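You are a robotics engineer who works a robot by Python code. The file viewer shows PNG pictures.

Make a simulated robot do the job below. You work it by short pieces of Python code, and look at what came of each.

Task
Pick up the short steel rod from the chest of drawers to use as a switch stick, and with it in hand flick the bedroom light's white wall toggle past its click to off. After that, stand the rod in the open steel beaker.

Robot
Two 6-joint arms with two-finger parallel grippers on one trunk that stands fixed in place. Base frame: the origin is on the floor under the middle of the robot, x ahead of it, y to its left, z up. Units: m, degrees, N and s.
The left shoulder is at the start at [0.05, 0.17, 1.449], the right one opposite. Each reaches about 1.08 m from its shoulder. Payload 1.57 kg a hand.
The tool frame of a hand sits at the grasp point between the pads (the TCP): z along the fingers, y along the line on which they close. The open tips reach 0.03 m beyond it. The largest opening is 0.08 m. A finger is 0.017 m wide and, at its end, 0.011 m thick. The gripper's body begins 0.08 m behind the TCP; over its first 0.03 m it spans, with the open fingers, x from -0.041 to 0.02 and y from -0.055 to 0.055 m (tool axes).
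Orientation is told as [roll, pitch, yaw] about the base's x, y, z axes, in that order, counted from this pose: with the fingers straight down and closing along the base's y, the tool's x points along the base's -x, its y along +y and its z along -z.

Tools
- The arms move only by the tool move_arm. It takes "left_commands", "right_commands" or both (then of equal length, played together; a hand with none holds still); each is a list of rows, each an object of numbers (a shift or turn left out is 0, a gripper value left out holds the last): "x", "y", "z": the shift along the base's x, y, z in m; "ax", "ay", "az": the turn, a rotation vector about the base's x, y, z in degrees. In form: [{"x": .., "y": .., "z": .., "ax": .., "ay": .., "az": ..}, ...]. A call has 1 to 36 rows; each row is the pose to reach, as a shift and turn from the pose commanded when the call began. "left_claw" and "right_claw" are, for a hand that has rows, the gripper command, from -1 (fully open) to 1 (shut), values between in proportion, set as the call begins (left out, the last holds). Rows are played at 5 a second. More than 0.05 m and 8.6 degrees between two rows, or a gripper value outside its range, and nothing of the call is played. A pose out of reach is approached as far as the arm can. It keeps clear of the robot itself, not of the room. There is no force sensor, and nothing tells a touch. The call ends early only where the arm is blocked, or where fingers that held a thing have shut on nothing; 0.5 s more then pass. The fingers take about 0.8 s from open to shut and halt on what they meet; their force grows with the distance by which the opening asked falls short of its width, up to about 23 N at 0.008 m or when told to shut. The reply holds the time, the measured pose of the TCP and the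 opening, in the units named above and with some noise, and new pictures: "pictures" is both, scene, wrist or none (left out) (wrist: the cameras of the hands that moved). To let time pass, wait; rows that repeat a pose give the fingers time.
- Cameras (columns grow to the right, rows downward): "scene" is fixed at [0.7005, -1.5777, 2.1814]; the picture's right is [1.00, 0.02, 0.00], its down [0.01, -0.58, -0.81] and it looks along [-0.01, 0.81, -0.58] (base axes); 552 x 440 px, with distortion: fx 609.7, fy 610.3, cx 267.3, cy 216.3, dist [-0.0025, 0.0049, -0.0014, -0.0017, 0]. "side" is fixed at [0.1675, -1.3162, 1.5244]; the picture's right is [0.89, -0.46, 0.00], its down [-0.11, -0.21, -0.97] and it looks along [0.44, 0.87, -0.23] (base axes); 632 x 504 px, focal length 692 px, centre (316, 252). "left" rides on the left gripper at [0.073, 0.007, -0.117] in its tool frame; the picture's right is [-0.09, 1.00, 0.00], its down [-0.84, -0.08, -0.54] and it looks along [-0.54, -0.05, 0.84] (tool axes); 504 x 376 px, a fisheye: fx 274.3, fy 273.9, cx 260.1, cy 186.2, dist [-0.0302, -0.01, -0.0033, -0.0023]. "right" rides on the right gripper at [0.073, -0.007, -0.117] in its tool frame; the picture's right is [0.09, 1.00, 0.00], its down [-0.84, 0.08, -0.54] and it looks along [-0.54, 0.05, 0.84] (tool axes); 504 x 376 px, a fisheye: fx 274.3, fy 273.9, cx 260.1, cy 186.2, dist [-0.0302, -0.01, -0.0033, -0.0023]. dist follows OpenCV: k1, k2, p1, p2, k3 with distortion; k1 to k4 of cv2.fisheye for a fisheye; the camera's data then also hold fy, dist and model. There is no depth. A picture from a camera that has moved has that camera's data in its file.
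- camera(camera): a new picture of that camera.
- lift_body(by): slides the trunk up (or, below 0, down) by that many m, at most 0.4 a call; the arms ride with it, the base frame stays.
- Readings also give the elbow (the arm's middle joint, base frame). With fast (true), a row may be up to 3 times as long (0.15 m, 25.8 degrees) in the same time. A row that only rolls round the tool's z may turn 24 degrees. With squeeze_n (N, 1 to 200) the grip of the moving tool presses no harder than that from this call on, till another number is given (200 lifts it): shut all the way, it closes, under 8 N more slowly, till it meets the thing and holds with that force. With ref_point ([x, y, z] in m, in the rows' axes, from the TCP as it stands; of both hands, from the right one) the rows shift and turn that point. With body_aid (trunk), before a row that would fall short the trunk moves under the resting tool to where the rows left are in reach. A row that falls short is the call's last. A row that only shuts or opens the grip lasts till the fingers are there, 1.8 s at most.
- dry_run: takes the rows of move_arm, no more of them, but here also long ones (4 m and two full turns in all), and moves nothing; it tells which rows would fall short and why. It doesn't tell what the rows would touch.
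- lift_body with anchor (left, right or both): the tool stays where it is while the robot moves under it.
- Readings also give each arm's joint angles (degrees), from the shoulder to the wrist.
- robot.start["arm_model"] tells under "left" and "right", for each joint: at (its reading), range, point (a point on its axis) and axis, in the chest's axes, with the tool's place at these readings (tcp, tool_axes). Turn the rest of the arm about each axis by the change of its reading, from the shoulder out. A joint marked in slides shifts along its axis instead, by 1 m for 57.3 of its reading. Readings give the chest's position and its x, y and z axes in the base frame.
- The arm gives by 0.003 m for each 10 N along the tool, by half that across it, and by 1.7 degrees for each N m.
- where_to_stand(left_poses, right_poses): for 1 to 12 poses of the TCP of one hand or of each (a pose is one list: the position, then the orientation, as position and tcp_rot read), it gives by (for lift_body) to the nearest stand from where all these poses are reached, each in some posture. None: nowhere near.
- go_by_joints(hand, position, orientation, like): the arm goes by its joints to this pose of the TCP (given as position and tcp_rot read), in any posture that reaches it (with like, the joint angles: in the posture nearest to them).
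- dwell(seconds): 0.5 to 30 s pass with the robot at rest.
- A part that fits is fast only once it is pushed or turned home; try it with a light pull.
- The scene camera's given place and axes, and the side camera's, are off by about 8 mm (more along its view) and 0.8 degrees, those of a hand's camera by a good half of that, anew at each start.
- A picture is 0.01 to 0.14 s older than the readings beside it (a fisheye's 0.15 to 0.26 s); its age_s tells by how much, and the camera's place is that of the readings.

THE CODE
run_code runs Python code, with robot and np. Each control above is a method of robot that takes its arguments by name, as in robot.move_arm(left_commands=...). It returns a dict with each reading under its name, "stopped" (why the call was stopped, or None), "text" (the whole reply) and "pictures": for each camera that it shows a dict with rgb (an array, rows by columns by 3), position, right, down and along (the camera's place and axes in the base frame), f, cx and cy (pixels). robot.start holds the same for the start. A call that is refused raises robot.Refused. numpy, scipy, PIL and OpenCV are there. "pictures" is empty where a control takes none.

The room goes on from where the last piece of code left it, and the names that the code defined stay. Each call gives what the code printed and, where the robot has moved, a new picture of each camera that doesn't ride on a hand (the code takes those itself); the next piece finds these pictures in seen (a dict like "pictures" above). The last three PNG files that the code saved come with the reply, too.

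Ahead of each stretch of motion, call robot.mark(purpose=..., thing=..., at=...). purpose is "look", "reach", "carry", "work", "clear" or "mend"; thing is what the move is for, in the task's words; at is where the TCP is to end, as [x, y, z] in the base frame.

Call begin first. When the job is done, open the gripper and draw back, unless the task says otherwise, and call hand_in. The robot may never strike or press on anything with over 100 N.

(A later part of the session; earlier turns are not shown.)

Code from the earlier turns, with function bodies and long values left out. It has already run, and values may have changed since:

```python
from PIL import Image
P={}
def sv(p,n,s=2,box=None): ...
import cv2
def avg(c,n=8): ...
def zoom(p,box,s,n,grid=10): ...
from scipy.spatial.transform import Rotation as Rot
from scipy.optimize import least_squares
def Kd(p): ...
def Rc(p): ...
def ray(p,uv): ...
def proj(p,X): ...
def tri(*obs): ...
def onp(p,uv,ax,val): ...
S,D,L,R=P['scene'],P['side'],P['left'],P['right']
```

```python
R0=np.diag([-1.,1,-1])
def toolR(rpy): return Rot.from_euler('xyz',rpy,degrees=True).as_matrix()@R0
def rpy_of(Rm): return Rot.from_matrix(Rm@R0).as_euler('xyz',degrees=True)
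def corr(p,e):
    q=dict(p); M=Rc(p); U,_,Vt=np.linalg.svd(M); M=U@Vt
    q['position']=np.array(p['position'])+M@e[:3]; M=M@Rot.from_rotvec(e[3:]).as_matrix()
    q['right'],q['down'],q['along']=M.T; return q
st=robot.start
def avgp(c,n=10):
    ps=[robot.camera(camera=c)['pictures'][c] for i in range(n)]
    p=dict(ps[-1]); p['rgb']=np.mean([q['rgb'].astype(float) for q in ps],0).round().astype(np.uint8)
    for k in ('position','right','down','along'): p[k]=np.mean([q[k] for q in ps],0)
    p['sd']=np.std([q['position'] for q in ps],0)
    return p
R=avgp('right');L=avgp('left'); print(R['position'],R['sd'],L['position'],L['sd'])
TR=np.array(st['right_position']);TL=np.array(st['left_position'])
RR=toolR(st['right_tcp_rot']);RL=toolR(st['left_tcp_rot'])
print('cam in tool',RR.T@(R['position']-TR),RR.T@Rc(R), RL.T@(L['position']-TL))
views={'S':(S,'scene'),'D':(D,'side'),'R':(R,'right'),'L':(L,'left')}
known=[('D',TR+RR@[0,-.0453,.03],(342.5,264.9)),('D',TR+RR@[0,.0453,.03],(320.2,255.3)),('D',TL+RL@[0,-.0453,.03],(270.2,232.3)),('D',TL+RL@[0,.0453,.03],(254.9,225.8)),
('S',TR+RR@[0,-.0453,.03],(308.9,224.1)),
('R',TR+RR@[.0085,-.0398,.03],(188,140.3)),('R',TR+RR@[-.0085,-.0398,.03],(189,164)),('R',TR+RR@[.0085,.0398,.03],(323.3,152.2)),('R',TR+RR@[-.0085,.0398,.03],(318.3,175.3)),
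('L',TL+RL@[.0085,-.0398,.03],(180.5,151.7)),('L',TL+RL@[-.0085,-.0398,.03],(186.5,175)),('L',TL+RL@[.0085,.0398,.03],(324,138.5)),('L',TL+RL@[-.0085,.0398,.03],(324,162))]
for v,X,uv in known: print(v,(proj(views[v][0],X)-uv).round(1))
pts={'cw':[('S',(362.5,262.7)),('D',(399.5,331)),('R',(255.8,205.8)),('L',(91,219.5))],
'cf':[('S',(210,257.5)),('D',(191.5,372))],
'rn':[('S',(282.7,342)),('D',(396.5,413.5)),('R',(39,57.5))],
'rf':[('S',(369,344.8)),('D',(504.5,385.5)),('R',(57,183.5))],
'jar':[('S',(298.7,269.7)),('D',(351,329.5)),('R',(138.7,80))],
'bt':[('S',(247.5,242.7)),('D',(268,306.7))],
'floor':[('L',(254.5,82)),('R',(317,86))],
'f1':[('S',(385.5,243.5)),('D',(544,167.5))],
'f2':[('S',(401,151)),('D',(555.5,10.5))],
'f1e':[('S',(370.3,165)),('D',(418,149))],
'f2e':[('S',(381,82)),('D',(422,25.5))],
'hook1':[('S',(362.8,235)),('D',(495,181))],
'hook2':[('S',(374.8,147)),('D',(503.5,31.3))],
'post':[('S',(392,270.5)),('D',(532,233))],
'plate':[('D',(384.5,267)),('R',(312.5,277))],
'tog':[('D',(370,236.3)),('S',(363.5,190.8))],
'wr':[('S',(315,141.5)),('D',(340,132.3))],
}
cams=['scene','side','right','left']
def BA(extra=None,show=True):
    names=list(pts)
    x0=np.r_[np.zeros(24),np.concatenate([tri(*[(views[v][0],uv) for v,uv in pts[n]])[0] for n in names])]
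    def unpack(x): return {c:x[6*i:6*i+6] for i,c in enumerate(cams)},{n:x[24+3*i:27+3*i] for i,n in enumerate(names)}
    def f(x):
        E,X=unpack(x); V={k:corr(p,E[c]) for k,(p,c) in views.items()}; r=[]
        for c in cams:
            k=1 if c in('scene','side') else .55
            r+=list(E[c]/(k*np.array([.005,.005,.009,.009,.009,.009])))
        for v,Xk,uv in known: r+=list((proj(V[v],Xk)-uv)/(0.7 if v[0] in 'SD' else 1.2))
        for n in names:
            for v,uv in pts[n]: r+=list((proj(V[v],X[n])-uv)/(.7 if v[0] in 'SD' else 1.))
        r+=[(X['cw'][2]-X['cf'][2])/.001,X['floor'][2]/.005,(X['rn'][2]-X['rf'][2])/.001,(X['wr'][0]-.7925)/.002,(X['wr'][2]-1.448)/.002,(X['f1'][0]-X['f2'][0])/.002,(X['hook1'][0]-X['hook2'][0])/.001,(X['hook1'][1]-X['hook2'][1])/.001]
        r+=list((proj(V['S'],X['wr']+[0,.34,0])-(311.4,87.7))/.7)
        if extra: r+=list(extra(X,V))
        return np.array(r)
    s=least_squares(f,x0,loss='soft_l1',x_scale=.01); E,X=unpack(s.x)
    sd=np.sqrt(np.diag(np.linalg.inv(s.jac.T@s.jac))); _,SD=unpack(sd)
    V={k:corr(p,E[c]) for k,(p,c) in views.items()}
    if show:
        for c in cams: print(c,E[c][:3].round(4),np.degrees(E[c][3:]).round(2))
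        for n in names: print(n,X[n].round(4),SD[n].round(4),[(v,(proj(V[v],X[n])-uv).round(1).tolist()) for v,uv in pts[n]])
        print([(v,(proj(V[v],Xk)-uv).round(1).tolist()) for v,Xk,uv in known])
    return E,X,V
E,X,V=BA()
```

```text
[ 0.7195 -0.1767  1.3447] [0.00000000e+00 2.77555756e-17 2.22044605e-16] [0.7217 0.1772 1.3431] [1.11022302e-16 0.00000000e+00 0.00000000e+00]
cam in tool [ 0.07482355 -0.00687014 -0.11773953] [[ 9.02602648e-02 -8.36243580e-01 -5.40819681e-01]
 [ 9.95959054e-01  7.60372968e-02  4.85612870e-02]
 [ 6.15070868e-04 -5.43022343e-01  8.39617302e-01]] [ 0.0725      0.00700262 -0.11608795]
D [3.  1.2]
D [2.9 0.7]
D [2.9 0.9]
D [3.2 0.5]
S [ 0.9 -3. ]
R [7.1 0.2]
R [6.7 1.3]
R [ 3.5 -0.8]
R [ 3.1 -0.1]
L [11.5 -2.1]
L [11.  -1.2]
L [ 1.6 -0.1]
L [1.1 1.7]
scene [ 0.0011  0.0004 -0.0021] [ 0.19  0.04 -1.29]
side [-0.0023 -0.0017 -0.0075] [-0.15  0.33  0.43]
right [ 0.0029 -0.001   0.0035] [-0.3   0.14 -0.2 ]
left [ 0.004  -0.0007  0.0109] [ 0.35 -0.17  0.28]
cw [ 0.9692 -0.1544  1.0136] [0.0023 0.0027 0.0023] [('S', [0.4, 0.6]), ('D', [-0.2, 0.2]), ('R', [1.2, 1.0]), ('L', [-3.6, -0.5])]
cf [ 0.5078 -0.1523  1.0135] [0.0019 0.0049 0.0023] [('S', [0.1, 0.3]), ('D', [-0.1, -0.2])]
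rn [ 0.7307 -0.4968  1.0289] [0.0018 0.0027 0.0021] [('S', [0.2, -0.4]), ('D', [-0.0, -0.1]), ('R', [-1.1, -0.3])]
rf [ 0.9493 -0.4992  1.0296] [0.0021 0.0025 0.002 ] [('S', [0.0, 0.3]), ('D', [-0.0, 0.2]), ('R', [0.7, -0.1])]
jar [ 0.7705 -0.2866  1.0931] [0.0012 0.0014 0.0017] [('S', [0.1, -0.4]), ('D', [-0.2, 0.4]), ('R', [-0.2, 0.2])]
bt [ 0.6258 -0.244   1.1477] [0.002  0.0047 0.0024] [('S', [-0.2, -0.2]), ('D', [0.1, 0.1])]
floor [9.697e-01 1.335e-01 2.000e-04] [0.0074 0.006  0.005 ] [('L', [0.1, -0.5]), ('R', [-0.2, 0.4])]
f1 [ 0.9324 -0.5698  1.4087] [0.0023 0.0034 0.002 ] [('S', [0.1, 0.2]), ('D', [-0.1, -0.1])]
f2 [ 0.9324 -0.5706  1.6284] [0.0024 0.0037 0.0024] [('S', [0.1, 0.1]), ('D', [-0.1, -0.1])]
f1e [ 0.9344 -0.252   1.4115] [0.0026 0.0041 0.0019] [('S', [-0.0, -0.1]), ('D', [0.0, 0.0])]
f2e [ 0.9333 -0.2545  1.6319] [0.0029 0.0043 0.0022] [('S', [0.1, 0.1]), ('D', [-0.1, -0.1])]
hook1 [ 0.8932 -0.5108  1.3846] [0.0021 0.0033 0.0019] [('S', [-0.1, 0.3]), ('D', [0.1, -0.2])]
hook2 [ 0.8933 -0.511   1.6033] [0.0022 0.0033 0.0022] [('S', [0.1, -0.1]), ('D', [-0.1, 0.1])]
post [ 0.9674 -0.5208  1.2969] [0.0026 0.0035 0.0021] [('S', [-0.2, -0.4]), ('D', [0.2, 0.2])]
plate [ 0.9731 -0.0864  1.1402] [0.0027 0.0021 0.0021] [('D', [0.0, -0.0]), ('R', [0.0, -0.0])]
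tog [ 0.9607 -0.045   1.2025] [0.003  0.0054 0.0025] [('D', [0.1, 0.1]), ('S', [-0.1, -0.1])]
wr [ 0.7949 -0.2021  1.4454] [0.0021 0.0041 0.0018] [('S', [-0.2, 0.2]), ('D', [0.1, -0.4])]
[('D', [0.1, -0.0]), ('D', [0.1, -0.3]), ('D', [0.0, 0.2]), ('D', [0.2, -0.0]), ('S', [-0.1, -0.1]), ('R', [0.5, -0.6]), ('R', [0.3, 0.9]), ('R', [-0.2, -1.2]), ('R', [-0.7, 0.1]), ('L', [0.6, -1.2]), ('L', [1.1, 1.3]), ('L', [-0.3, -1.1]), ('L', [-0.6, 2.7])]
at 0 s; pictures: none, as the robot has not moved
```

```python
from scipy.spatial.transform import Slerp
LW=0.22
cmd={'p':np.array([.794,-.17,1.227]),'R':R0.copy()}
def Rx(a): return Rot.from_euler('x',a,degrees=True).as_matrix()
def Ry(a): return Rot.from_euler('y',a,degrees=True).as_matrix()
def Rz(a): return Rot.from_euler('z',a,degrees=True).as_matrix()
def Wof(p,Rm): return p-LW*Rm[:,2]
def joints(p,Rm):
    W=Wof(p,Rm); a=np.degrees(np.arctan2(W[1]+.1706,W[0]-.0505)); r=np.hypot(W[1]+.1706,W[0]-.0505)
    e=Rot.from_matrix(Rz(-a)@Rm@R0).as_euler('XYZ',degrees=True)
    return np.round([-a,r,e[0],-e[1]-90,-e[2]],3)
def torows(poses):
    rows=[]
    for p,Rm in poses:
        d=p-cmd['p']; v=Rot.from_matrix(Rm@cmd['R'].T).as_rotvec(degrees=True)
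        rows.append(dict(x=float(d[0]),y=float(d[1]),z=float(d[2]),ax=float(v[0]),ay=float(v[1]),az=float(v[2])))
    return rows
def ease(n): 
    t=np.arange(1,n+1)/n; return .35*t+.65*(.5-.5*np.cos(np.pi*t))
def wpath(Wxy,Rm,n):
    W0=Wof(cmd['p'],cmd['R']); W1=np.array([Wxy[0],Wxy[1],W0[2]]); sl=Slerp([0,1],Rot.from_matrix([cmd['R'],Rm])); out=[]
    for s in ease(n):
        s=min(s,1.); Ri=sl(s).as_matrix(); out.append((W0+(W1-W0)*s+LW*Ri[:,2],Ri))
    return out
def rep(r):
    print('stopped',r['stopped'],'t',r['time_s'],'pos',r['right_position'],'rot',r['right_tcp_rot'],'w',r['right_width'],'q',r['right_joint angles'],'chest',r['chest position'])
    print('   cmd',cmd['p'].round(4),rpy_of(cmd['R']).round(1))
def play(poses,**k):
    r=robot.move_arm(right_commands=torows(poses),**k)
    cmd['p'],cmd['R']=poses[-1][0].copy(),poses[-1][1].copy(); rep(r)
    if r['stopped']: print(r['text'])
    return r
def lift(by):
    r=robot.lift_body(by=float(by)); cmd['p']=cmd['p']+[0,0,by]; rep(r); return r
Rg=Rz(-0.6)@Ry(-20)@R0
cross=np.array([.802,-.4976,1.0285]); pg=cross-.022*Rg[:,2]
Wg=Wof(pg,Rg); print(pg,Wg,joints(pg,Rg))
path=wpath(Wg,Rg,11)
d=robot.dry_run(right_commands=torows(path)); print(d['text'])
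if 'short' not in d['text']:
    robot.mark(purpose='reach',thing='short steel rod',at=pg.round(3).tolist())
    r=play(path,right_claw=-0.35); print(r['text'])
    R1=avgp('right',3); D1=avgp('side',3); S1=avgp('scene',3); r1=r
    zoom(R1,(160,0,360,220),5,'a.png',20); sv(R1,'b.png')
    print(proj(corr(R1,E['right']),[X['rn'],X['rf']]))
```

```text
[ 0.79447597 -0.49752121  1.04917324] [ 0.71923566 -0.49673326  1.25590561] [ 25.998   0.744   8.873 -72.003 -26.806]
every row is in reach
stopped None t 3.2 pos [0.7938, -0.498, 1.2398] rot [-0.2, -20.0, -0.6] w 0.054 q [26.1, 0.0, 8.6, 11.0, 8.8, -71.9, -27.0] chest [0.0024, -0.0001, 1.4474]
   cmd [ 0.7945 -0.4975  1.2403] [ -0.  -20.   -0.6]
time_s: 3.2
left_position: [0.7953, 0.1692, 1.2265]
left_tcp_rot: [0.1, 0.1, 0.0]
left_width: 0.0797
left_joint angles: [0.0, 0.0, 9.1, 10.5, -0.1, -90.0, 0.1]
left_elbow: [0.6913, 0.1721, 1.45]
right_position: [0.7938, -0.498, 1.2398]
right_tcp_rot: [-0.2, -20.0, -0.6]
right_width: 0.054
right_joint angles: [26.1, 0.0, 8.6, 11.0, 8.8, -71.9, -27.0]
right_elbow: [0.6278, -0.4515, 1.4501]
right joints allow a turn about the tool's z of: [200.0, -140.0]
trunk travel left (down, up): [-0.954, 0.016]
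chest position: [0.0024, -0.0001, 1.4474]
chest axes: [[1.0, -0.0001, -0.0017], [0.0001, 1.0, 0.0005], [0.0017, -0.0005, 1.0]]
[[271.73066389 -21.57186495]
 [253.88959192 132.6614769 ]]
at 3 s; pictures: scene, side, a.png, b.png
```

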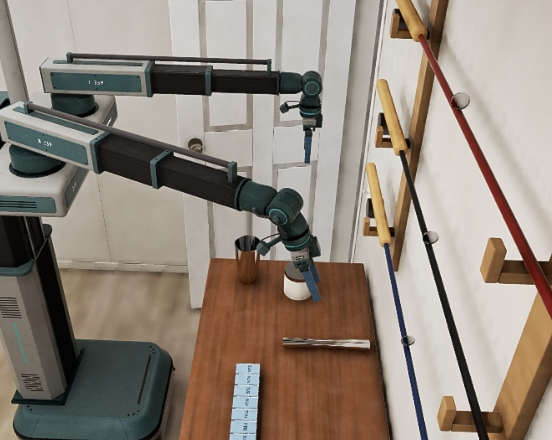

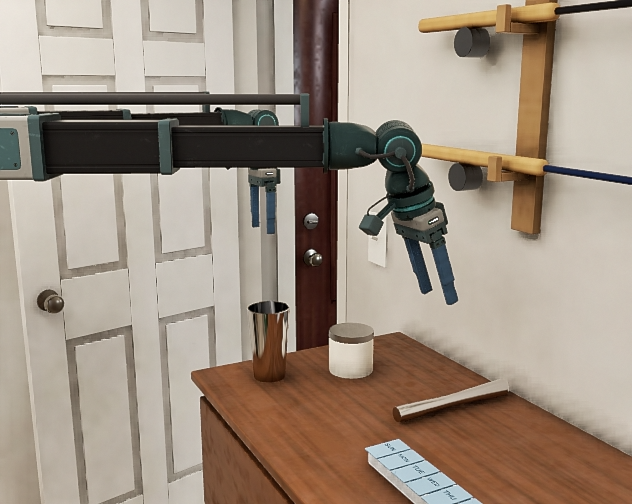

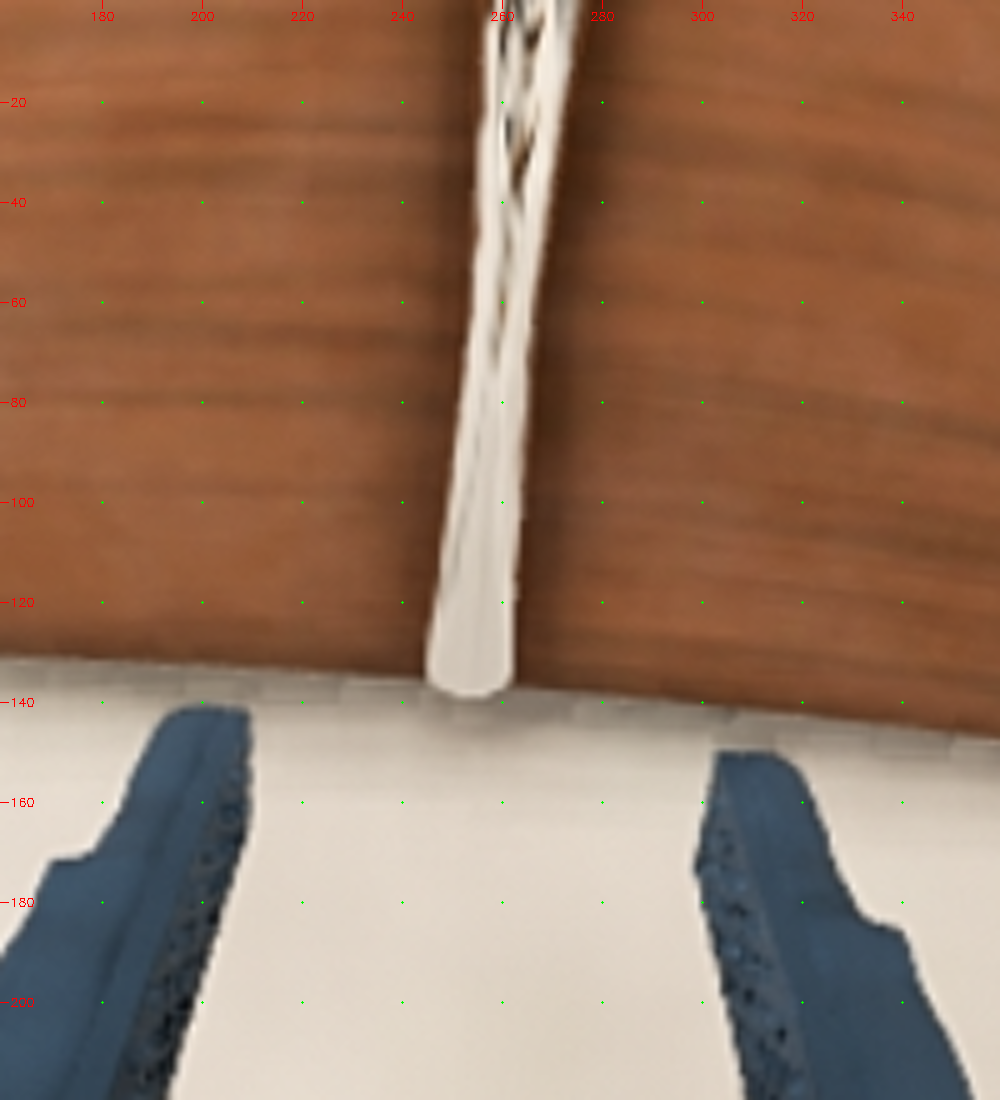

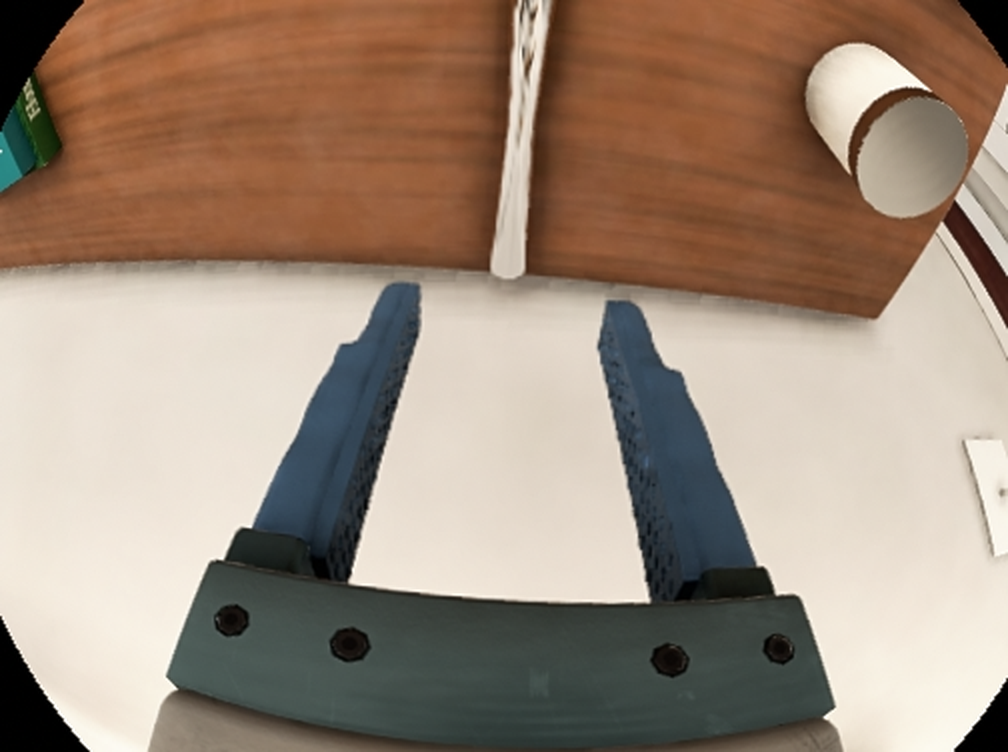

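```python
zoom(R1,(390,10,504,290),4,'a.png',20)
zoom(D1,(395,255,475,315),12,'b.png',10)
zoom(S1,(285,260,335,310),16,'c.png',10)
T1=np.array(r1['right_position']);RR1=toolR(r1['right_tcp_rot'])
for sy in (-.038,-.027,.027,.038):
  for sx in (-.0085,.0085):
    Xk=T1+RR1@[sx,sy,.03]; print(sy,sx,proj(V['D'],Xk).round(1),proj(V['S'],Xk).round(1),proj(corr(R1,E['right']),Xk).round(1))
print(proj(corr(R1,E['right']),[X['cw'],X['jar'],X['plate'],X['tog']]))
```

```text
-0.038 -0.0085 [458.7 299. ] [320.4 299.5] [192.2 163.4]
-0.038 0.0085 [450.  304.2] [313.4 301.1] [191.7 137.6]
-0.027 -0.0085 [454.2 297.1] [320.3 296.3] [210.  164.7]
-0.027 0.0085 [445.5 302.3] [313.3 297.8] [210.4 138.8]
0.027 -0.0085 [432.9 288.3] [319.6 280.9] [298.9 172.3]
0.027 0.0085 [424.5 293.2] [312.8 282.5] [303.8 147.1]
0.038 -0.0085 [428.8 286.6] [319.5 277.9] [316.3 173.9]
0.038 0.0085 [420.4 291.4] [312.8 279.5] [321.9 149.2]
[[439.02108783 159.33549266]
 [460.28044686  78.71593194]
 [482.96475779 219.06016543]
 [507.3111044  245.02054193]]
at 3 s; pictures: a.png, b.png, c.png
```

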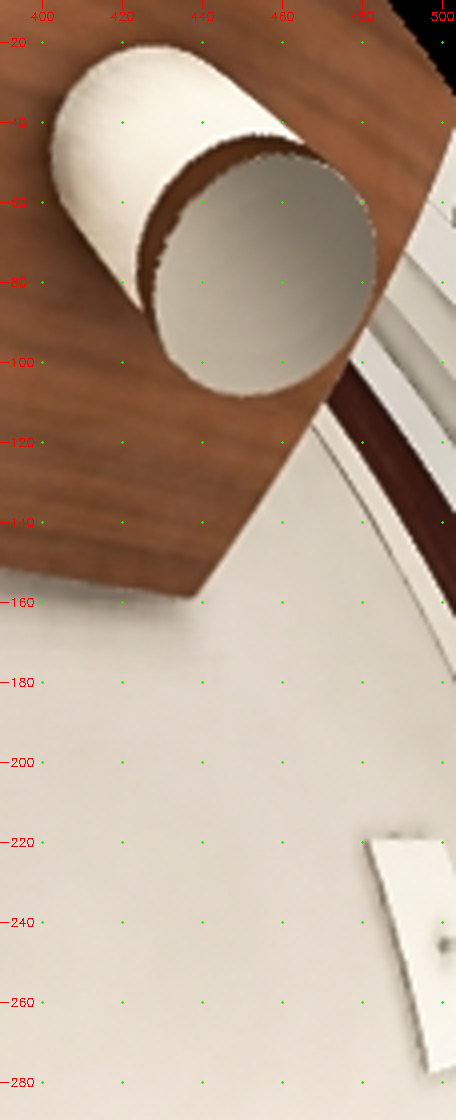

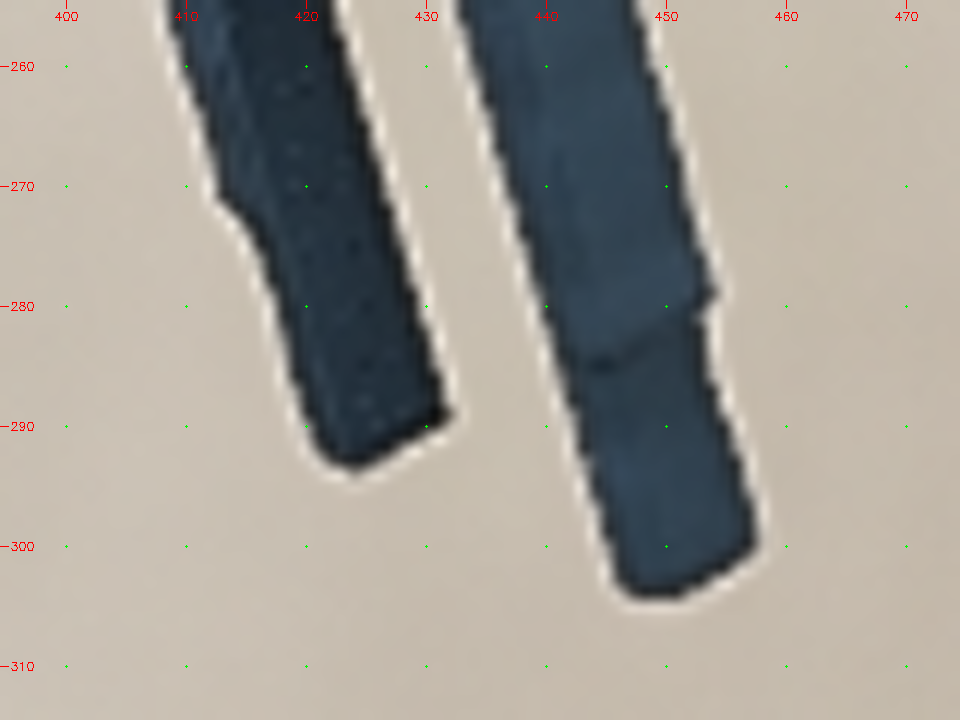

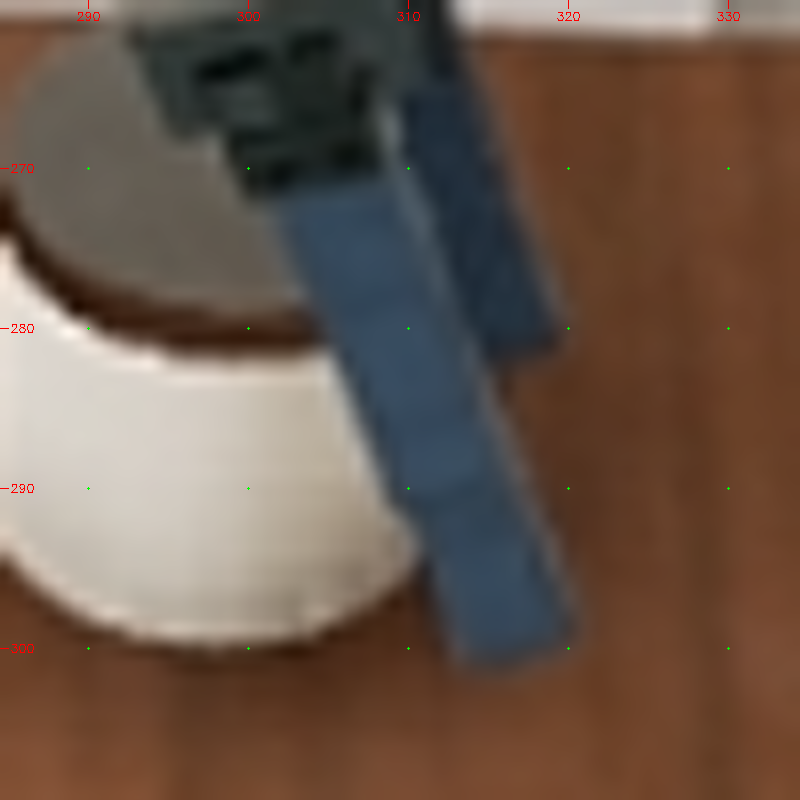

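```python
views['R1']=(R1,'right')
known+=[('D',T1+RR1@[-.0085,.027,.03],(432.3,289.3)),('D',T1+RR1@[.0085,.027,.03],(424,294.1)),('D',T1+RR1@[-.0085,-.038,.03],(458,300)),
('S',T1+RR1@[-.0085,-.038,.03],(320.8,299.6)),('S',T1+RR1@[.0085,-.038,.03],(313.2,301.4)),('S',T1+RR1@[-.0085,.027,.03],(319.8,281.2)),
('R1',T1+RR1@[.0085,-.027,.03],(209.3,141.5)),('R1',T1+RR1@[-.0085,-.027,.03],(209.7,164.5)),('R1',T1+RR1@[.0085,.027,.03],(303,149.8)),('R1',T1+RR1@[-.0085,.027,.03],(298.5,172.7))]
pts['cw'].append(('R1',(438,159.3)));pts['jar'].append(('R1',(457.7,78.5)));pts['plate'].append(('R1',(481.5,219)));pts['rf'].append(('R1',(253.6,133.8)))
pts['plate_t']=[('D',(385.7,216)),('R1',(496.7,277.5))]
E,X,V=BA()
r2=lift(-0.162)
R2=avgp('right',3); D2=avgp('side',3); S2=avgp('scene',3)
zoom(R2,(160,0,360,260),4,'a.png',20); sv(R2,'b.png'); zoom(D2,(385,345,520,430),9,'c.png',10)
print(proj(corr(R2,E['right']),[X['rn'],X['rf'],X['cw']]))
```

```text
scene [ 0.0002 -0.0008 -0.0023] [ 0.16  0.07 -1.35]
side [-0.0012 -0.0052 -0.0091] [-0.28  0.29  0.39]
right [ 0.0028 -0.0015  0.002 ] [-0.42  0.27 -0.26]
left [ 0.0038 -0.0008  0.0109] [ 0.31 -0.1   0.29]
cw [ 0.9698 -0.1539  1.0133] [0.002  0.0023 0.0019] [('S', [0.5, 0.6]), ('D', [-0.3, 0.3]), ('R', [0.9, 0.9]), ('L', [-3.3, -0.4]), ('R1', [0.1, 0.2])]
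cf [ 0.508  -0.1519  1.0132] [0.0017 0.0047 0.002 ] [('S', [0.1, 0.2]), ('D', [-0.1, -0.1])]
rn [ 0.7311 -0.4973  1.0296] [0.0015 0.0023 0.0016] [('S', [0.3, -0.4]), ('D', [-0.2, -0.0]), ('R', [-1.5, 0.0])]
rf [ 0.9502 -0.4991  1.0302] [0.0016 0.0014 0.0016] [('S', [0.3, 0.2]), ('D', [-0.2, 0.1]), ('R', [0.7, 0.2]), ('R1', [-0.2, -0.4])]
jar [ 0.7706 -0.2874  1.0924] [0.001  0.0012 0.0015] [('S', [0.1, 0.0]), ('D', [-0.3, 1.1]), ('R', [-0.4, 0.4]), ('R1', [0.8, 0.3])]
bt [ 0.6258 -0.2447  1.1484] [0.0019 0.0046 0.0023] [('S', [-0.2, -0.3]), ('D', [0.2, 0.1])]
floor [9.707e-01 1.355e-01 4.000e-04] [0.0069 0.0055 0.005 ] [('L', [0.3, -0.5]), ('R', [-0.4, 0.4])]
f1 [ 0.9318 -0.5712  1.4105] [0.002  0.0025 0.0016] [('S', [0.1, 0.2]), ('D', [-0.1, -0.1])]
f2 [ 0.9317 -0.5718  1.6299] [0.0021 0.0027 0.0019] [('S', [0.1, 0.1]), ('D', [-0.0, -0.0])]
f1e [ 0.934  -0.2529  1.4125] [0.0024 0.0038 0.0017] [('S', [-0.0, -0.0]), ('D', [0.0, 0.0])]
f2e [ 0.9327 -0.2554  1.6328] [0.0027 0.004  0.0019] [('S', [0.1, 0.2]), ('D', [-0.1, -0.1])]
hook1 [ 0.8927 -0.5121  1.3862] [0.0018 0.0024 0.0015] [('S', [-0.1, 0.3]), ('D', [0.0, -0.2])]
hook2 [ 0.8926 -0.5122  1.6047] [0.0019 0.0025 0.0018] [('S', [0.1, -0.2]), ('D', [-0.1, 0.1])]
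post [ 0.967  -0.522   1.2985] [0.0022 0.0028 0.0017] [('S', [-0.1, -0.3]), ('D', [0.2, 0.2])]
plate [ 0.9746 -0.0849  1.1397] [0.0021 0.0018 0.0018] [('D', [0.1, 0.0]), ('R', [0.0, -0.2]), ('R1', [0.2, 0.2])]
tog [ 0.9607 -0.0451  1.2027] [0.0029 0.0053 0.0025] [('D', [0.0, 0.0]), ('S', [-0.0, -0.1])]
wr [ 0.7946 -0.203   1.4461] [0.002  0.0038 0.0015] [('S', [-0.2, 0.2]), ('D', [0.1, -0.3])]
plate_t [ 0.9653 -0.1     1.257 ] [0.0236 0.0349 0.0072] [('D', [0.1, 0.1]), ('R1', [0.2, 0.0])]
[('D', [-0.0, 0.3]), ('D', [-0.0, -0.1]), ('D', [0.1, 0.1]), ('D', [0.3, -0.2]), ('S', [-0.1, -0.1]), ('R', [0.7, -0.1]), ('R', [0.4, 1.2]), ('R', [-1.1, -0.6]), ('R', [-1.6, 0.4]), ('L', [0.6, -1.2]), ('L', [1.1, 1.3]), ('L', [-0.3, -1.1]), ('L', [-0.6, 2.6]), ('D', [0.1, -0.3]), ('D', [0.0, -0.3]), ('D', [0.2, -0.2]), ('S', [-0.4, 0.0]), ('S', [0.2, -0.2]), ('S', [-0.2, -0.1]), ('R1', [1.1, -2.1]), ('R1', [0.2, 0.5]), ('R1', [-0.0, -2.0]), ('R1', [-0.4, -0.1])]
stopped None t 5.6 pos [0.7927, -0.4974, 1.0782] rot [-0.2, -20.0, -0.6] w 0.054 q [26.1, 0.0, 8.6, 11.0, 8.8, -71.9, -27.0] chest [0.0015, -0.0007, 1.2872]
   cmd [ 0.7945 -0.4975  1.0783] [ -0.  -20.   -0.6]
[[267.66437852  27.30318716]
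 [244.61086701 236.17701288]
 [465.59701286 235.66196578]]
at 6 s; pictures: scene, side, a.png, b.png, c.png
```

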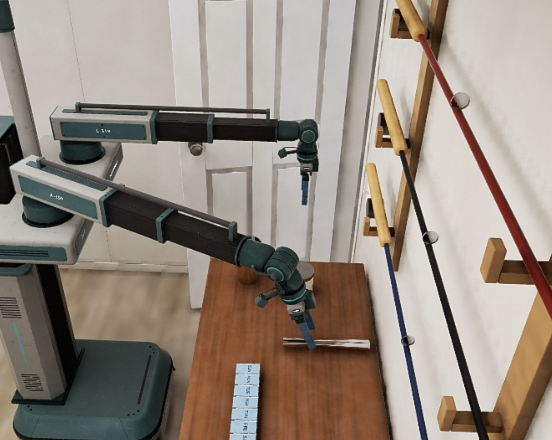

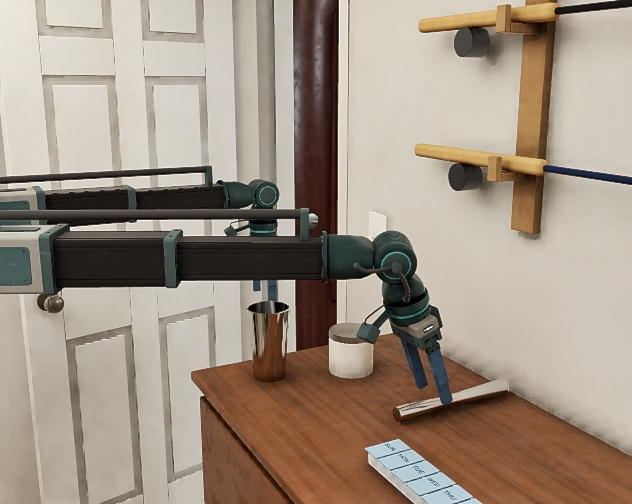

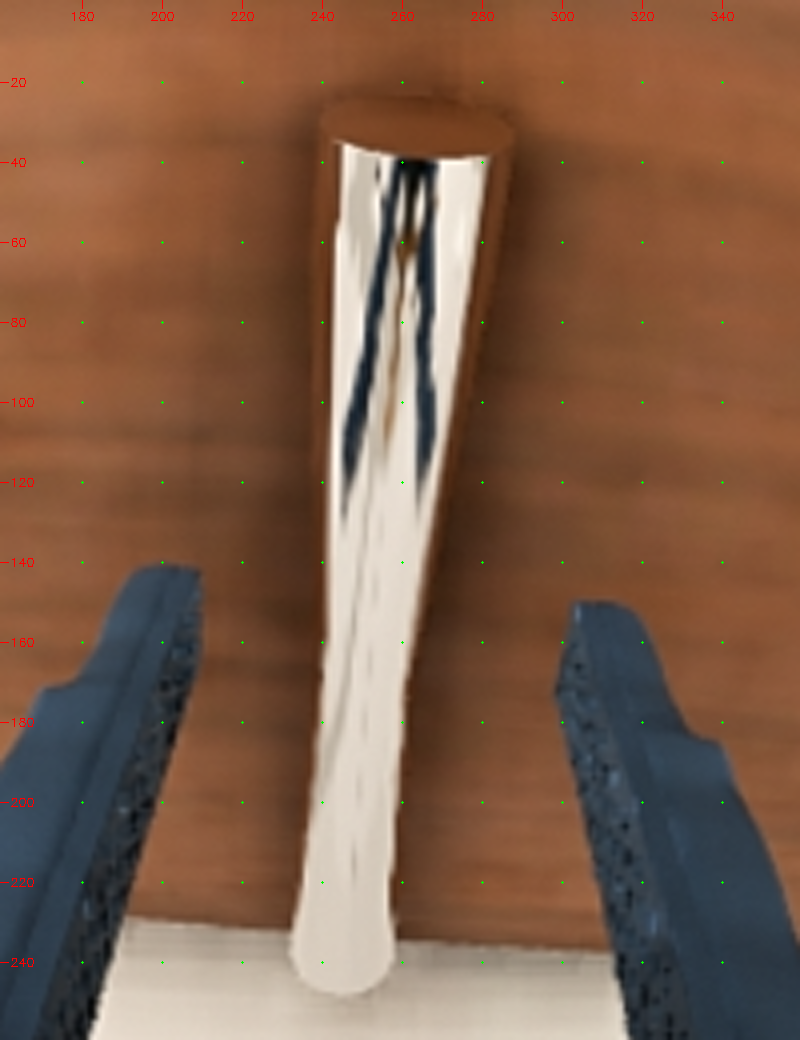

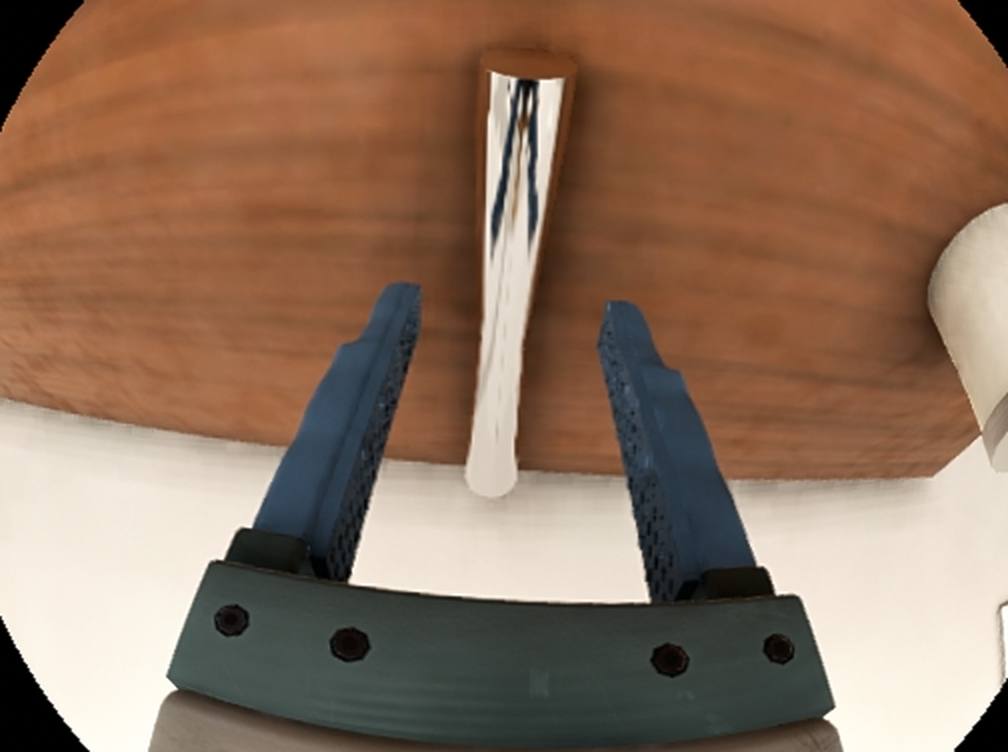

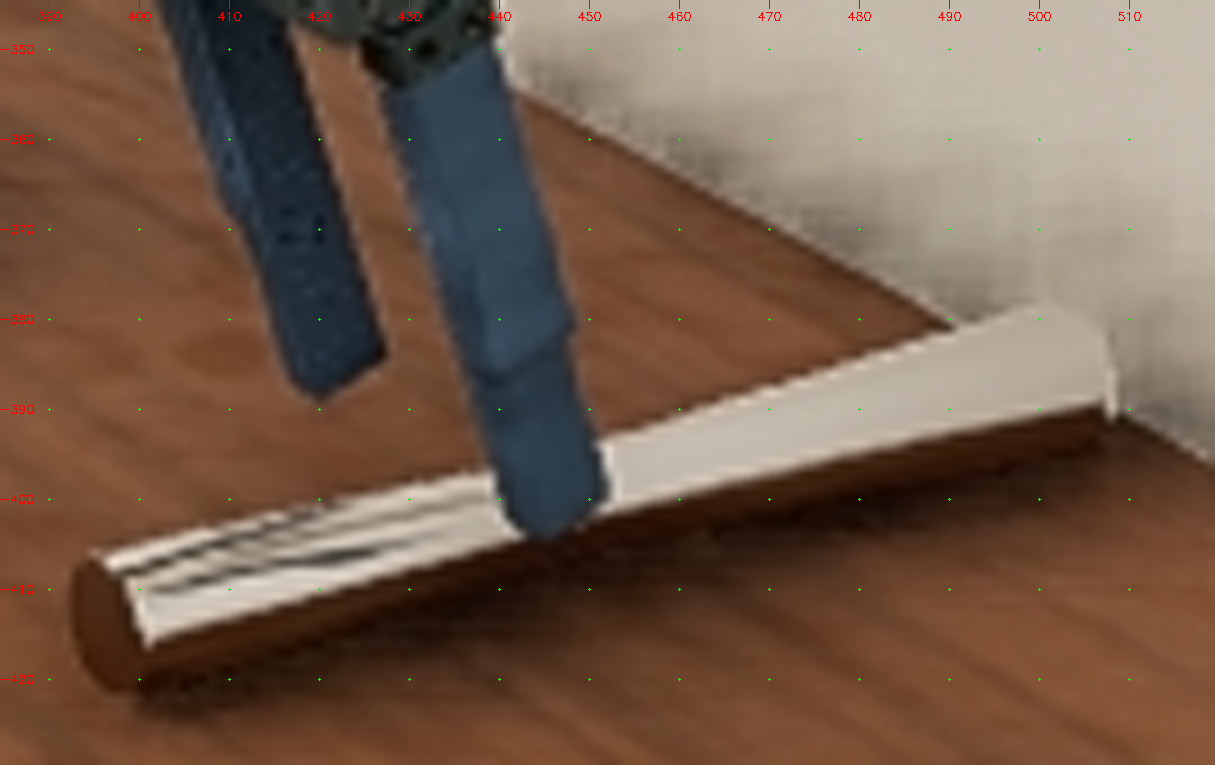

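```python
views['R2']=(R2,'right')
T2=np.array(r2['right_position']);RR2=toolR(r2['right_tcp_rot'])
known+=[('D',T2+RR2@[-.0085,.027,.03],(427.4,384)),('D',T2+RR2@[.0085,.027,.03],(419.7,389.2))]
pts['rn'].append(('R2',(263.7,31.5)));pts['rf'].append(('R2',(245.3,237)));pts['cw'].append(('R2',(466.5,238.3)))
pts['rf'][1]=('D',(504.5,386.3)); pts['rn'][1]=('D',(396.7,413.8))
E,X,V=BA()
for uv in [(239.5,29.5),(288,33.5),(237,100),(275,103),(240,160),(264.5,162),(239,180),(260.5,182),(232,236),(258.3,238)]:
    print(uv,onp(V['R2'],uv,2,1.028))
```

```text
scene [-0.0002 -0.0007 -0.0005] [ 0.14  0.07 -1.54]
side [ 0.0011 -0.0021 -0.005 ] [-0.15  0.21  0.15]
right [ 0.003  -0.002   0.0016] [-0.58  0.21 -0.35]
left [ 0.0039 -0.001   0.0108] [ 0.21 -0.13  0.25]
cw [ 0.9694 -0.1545  1.0153] [0.0018 0.002  0.0017] [('S', [0.5, 0.4]), ('D', [-0.4, 0.2]), ('R', [0.7, 1.0]), ('L', [-4.1, -0.3]), ('R1', [0.5, 0.7]), ('R2', [-0.7, -1.6])]
cf [ 0.5086 -0.1571  1.0151] [0.0016 0.0043 0.0018] [('S', [-0.0, 0.4]), ('D', [-0.1, -0.4])]
rn [ 0.7325 -0.499   1.0307] [0.0009 0.0006 0.0011] [('S', [0.5, -0.2]), ('D', [0.3, -0.1]), ('R', [-2.2, 0.9]), ('R2', [0.3, -0.7])]
rf [ 0.9506 -0.4989  1.0311] [0.0015 0.001  0.0011] [('S', [0.3, 0.2]), ('D', [-0.2, -0.2]), ('R', [0.9, 0.0]), ('R1', [0.1, -0.2]), ('R2', [-0.5, -0.3])]
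jar [ 0.7708 -0.2878  1.0923] [0.001  0.0012 0.0015] [('S', [0.1, 0.0]), ('D', [-0.5, 1.5]), ('R', [-0.5, 0.4]), ('R1', [0.7, 0.5])]
bt [ 0.6261 -0.2467  1.1486] [0.0018 0.0043 0.0022] [('S', [-0.1, -0.2]), ('D', [0.1, 0.1])]
floor [9.733e-01 1.342e-01 3.000e-04] [0.0064 0.0054 0.005 ] [('L', [0.2, -0.4]), ('R', [-0.3, 0.3])]
f1 [ 0.9314 -0.5702  1.4104] [0.0019 0.0024 0.0015] [('S', [-0.0, 0.2]), ('D', [-0.1, -0.1])]
f2 [ 0.9311 -0.5701  1.6291] [0.002  0.0026 0.0017] [('S', [0.1, 0.1]), ('D', [-0.0, -0.0])]
f1e [ 0.933  -0.2526  1.4125] [0.0023 0.0037 0.0016] [('S', [-0.0, -0.1]), ('D', [0.0, 0.0])]
f2e [ 0.9313 -0.2545  1.6322] [0.0026 0.004  0.0017] [('S', [0.1, 0.2]), ('D', [-0.1, -0.1])]
hook1 [ 0.8922 -0.5111  1.386 ] [0.0018 0.0024 0.0014] [('S', [-0.2, 0.2]), ('D', [-0.1, -0.1])]
hook2 [ 0.892  -0.5111  1.6039] [0.0018 0.0024 0.0016] [('S', [0.2, -0.1]), ('D', [0.0, 0.1])]
post [ 0.9668 -0.5212  1.2989] [0.0023 0.0029 0.0017] [('S', [-0.2, -0.5]), ('D', [0.2, 0.2])]
plate [ 0.9744 -0.0849  1.1404] [0.0021 0.0018 0.0018] [('D', [0.1, 0.2]), ('R', [-0.0, -0.2]), ('R1', [0.4, 0.5])]
tog [ 0.9597 -0.0461  1.2036] [0.0028 0.0052 0.0024] [('D', [0.1, 0.1]), ('S', [-0.1, -0.1])]
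wr [ 0.7937 -0.2034  1.4456] [0.0017 0.0036 0.0016] [('S', [-0.2, 0.3]), ('D', [0.0, -0.4])]
plate_t [ 0.9691 -0.0934  1.2561] [0.0245 0.0364 0.0074] [('D', [0.1, 0.1]), ('R1', [0.3, 0.1])]
[('D', [-0.2, 0.3]), ('D', [-0.2, -0.1]), ('D', [0.0, 0.1]), ('D', [0.4, -0.2]), ('S', [-0.0, -0.2]), ('R', [0.8, -0.0]), ('R', [0.6, 1.2]), ('R', [-1.3, -0.4]), ('R', [-1.8, 0.5]), ('L', [0.6, -1.3]), ('L', [1.1, 1.1]), ('L', [-0.3, -1.1]), ('L', [-0.6, 2.6]), ('D', [0.0, -0.1]), ('D', [-0.1, -0.1]), ('D', [0.1, 0.1]), ('S', [-0.5, 0.1]), ('S', [0.0, -0.2]), ('S', [-0.2, -0.1]), ('R1', [1.2, -1.9]), ('R1', [0.3, 0.6]), ('R1', [-0.1, -1.8]), ('R1', [-0.5, 0.1]), ('D', [0.5, -0.0]), ('D', [-0.0, -0.1])]
(239.5, 29.5) [ 0.7338 -0.5111  1.028 ]
(288, 33.5) [ 0.7336 -0.4869  1.028 ]
(237, 100) [ 0.7792 -0.5106  1.028 ]
(275, 103) [ 0.7791 -0.4882  1.028 ]
(240, 160) [ 0.8323 -0.5071  1.028 ]
(264.5, 162) [ 0.8323 -0.4893  1.028 ]
(239, 180) [ 0.8561 -0.5073  1.028 ]
(260.5, 182) [ 0.8564 -0.4901  1.028 ]
(232, 236) [ 0.9578 -0.513   1.028 ]
(258.3, 238) [ 0.9578 -0.4839  1.028 ]
at 6 s; pictures: none, as the robot has not moved
```

```python
r3=lift(-0.0275)
r3=play([(cmd['p'],cmd['R'])],right_claw=1)
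R3=avgp('right',3); D3=avgp('side',3); S3=avgp('scene',3)
zoom(R3,(160,20,360,300),4,'a.png',20); zoom(D3,(385,345,520,430),9,'c.png',10)
```

```text
stopped None t 6.6 pos [0.7943, -0.498, 1.0508] rot [0.0, -20.2, -0.6] w 0.054 q [26.2, 0.0, 8.6, 11.0, 9.0, -71.8, -27.1] chest [0.0012, 0.0001, 1.259]
   cmd [ 0.7945 -0.4975  1.0508] [ -0.  -20.   -0.6]
stopped None t 7.5 pos [0.794, -0.4983, 1.0508] rot [0.0, -20.2, -0.6] w 0.0193 q [26.2, 0.0, 8.6, 11.0, 9.0, -71.8, -27.0] chest [0.0011, 0.0, 1.259]
   cmd [ 0.7945 -0.4975  1.0508] [ -0.  -20.   -0.6]
at 8 s; pictures: scene, side, a.png, c.png
```

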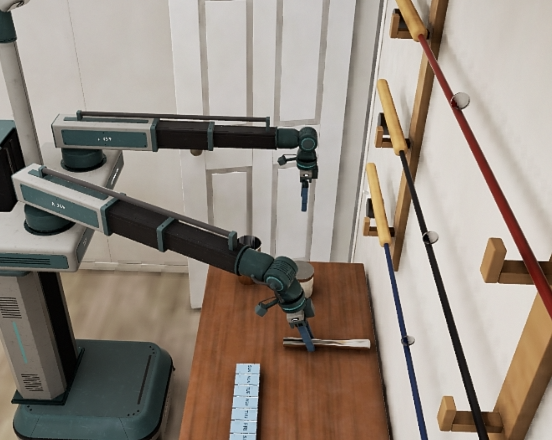

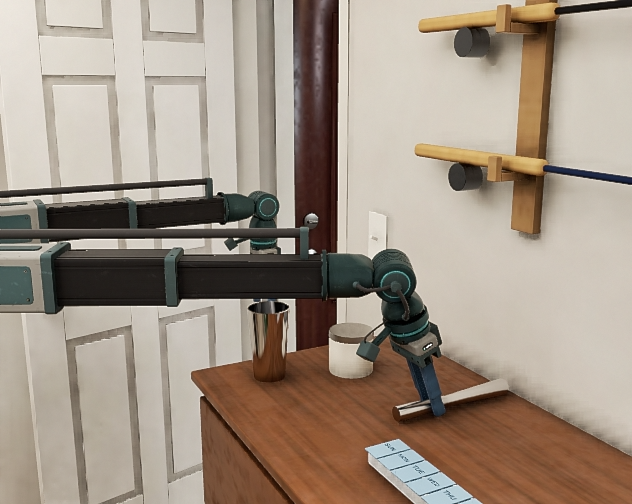

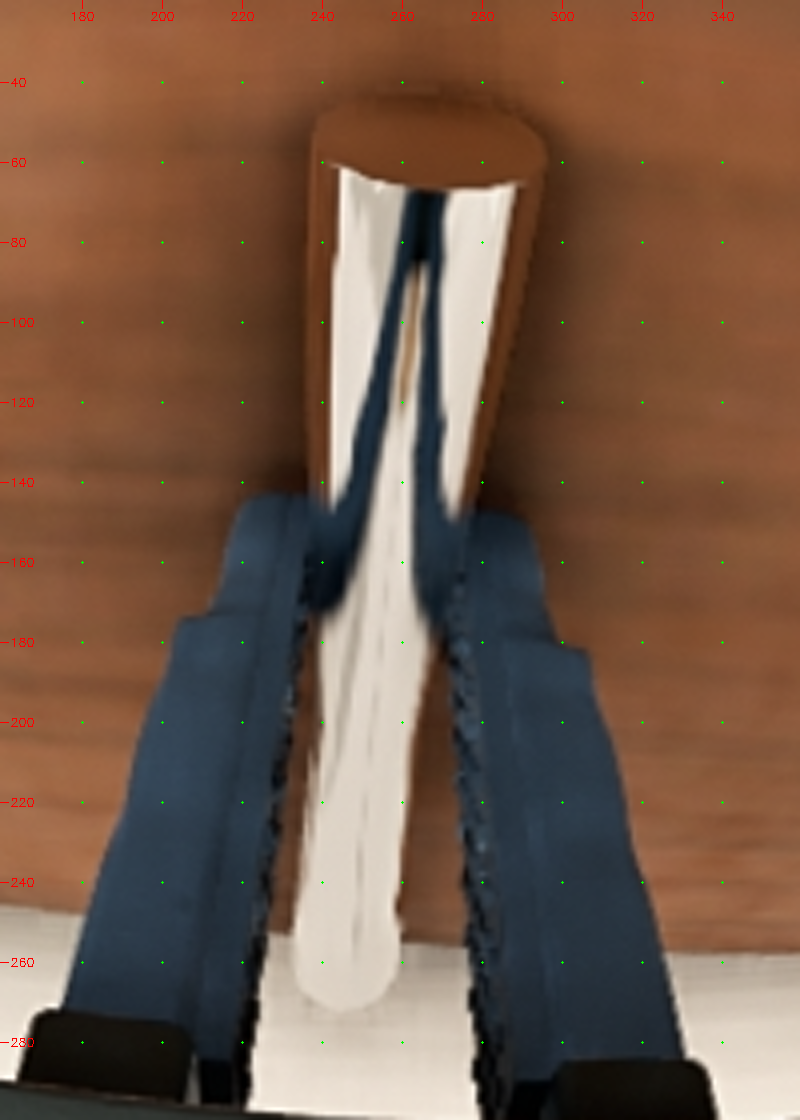

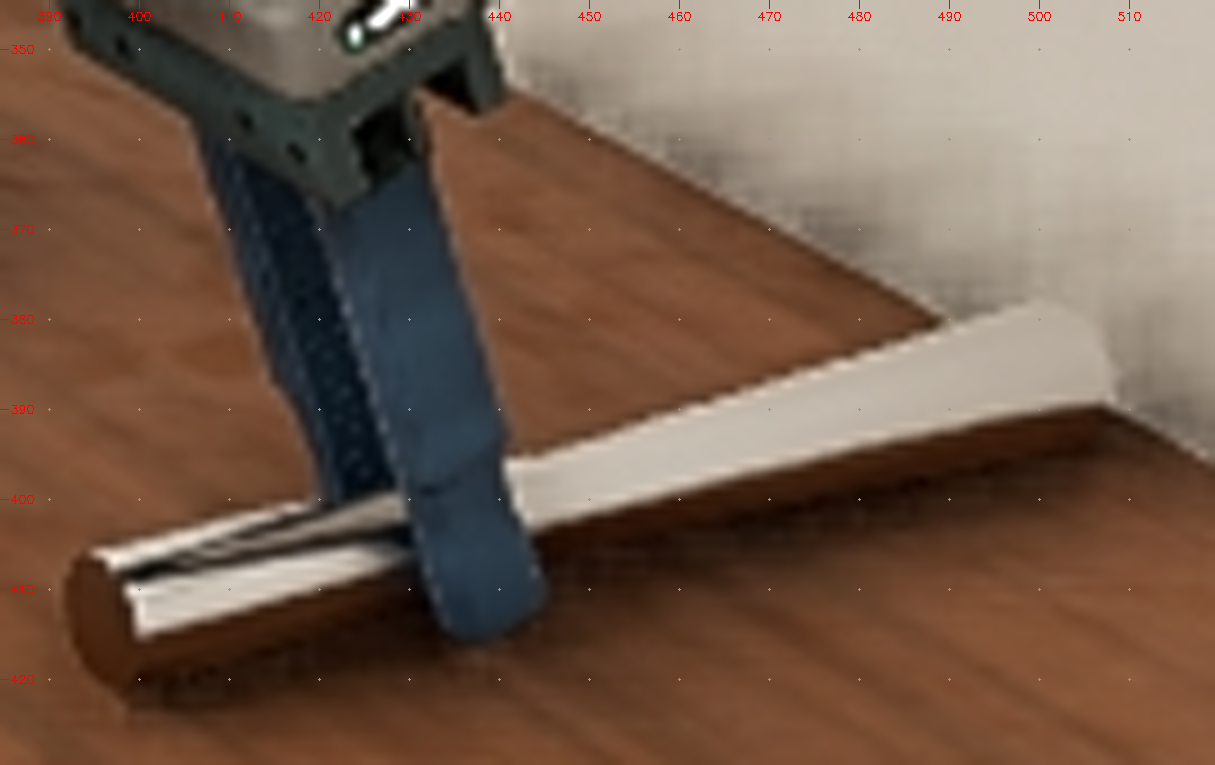

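```python
robot.mark(purpose='carry',thing='short steel rod',at=[0.79,-0.065,1.24])
r4=lift(0.03)
R4=avgp('right',3); D4=avgp('side',3); S4=avgp('scene',3)
zoom(R4,(160,20,360,300),4,'a.png',20); zoom(D4,(385,345,520,430),9,'c.png',10)
```

```text
stopped None t 8.6 pos [0.7944, -0.4981, 1.0815] rot [0.0, -19.9, -0.7] w 0.0193 q [26.1, 0.0, 8.6, 11.0, 8.9, -72.0, -27.0] chest [0.0017, -0.0, 1.29]
   cmd [ 0.7945 -0.4975  1.0808] [ -0.  -20.   -0.6]
at 9 s; pictures: scene, side, a.png, c.png
```

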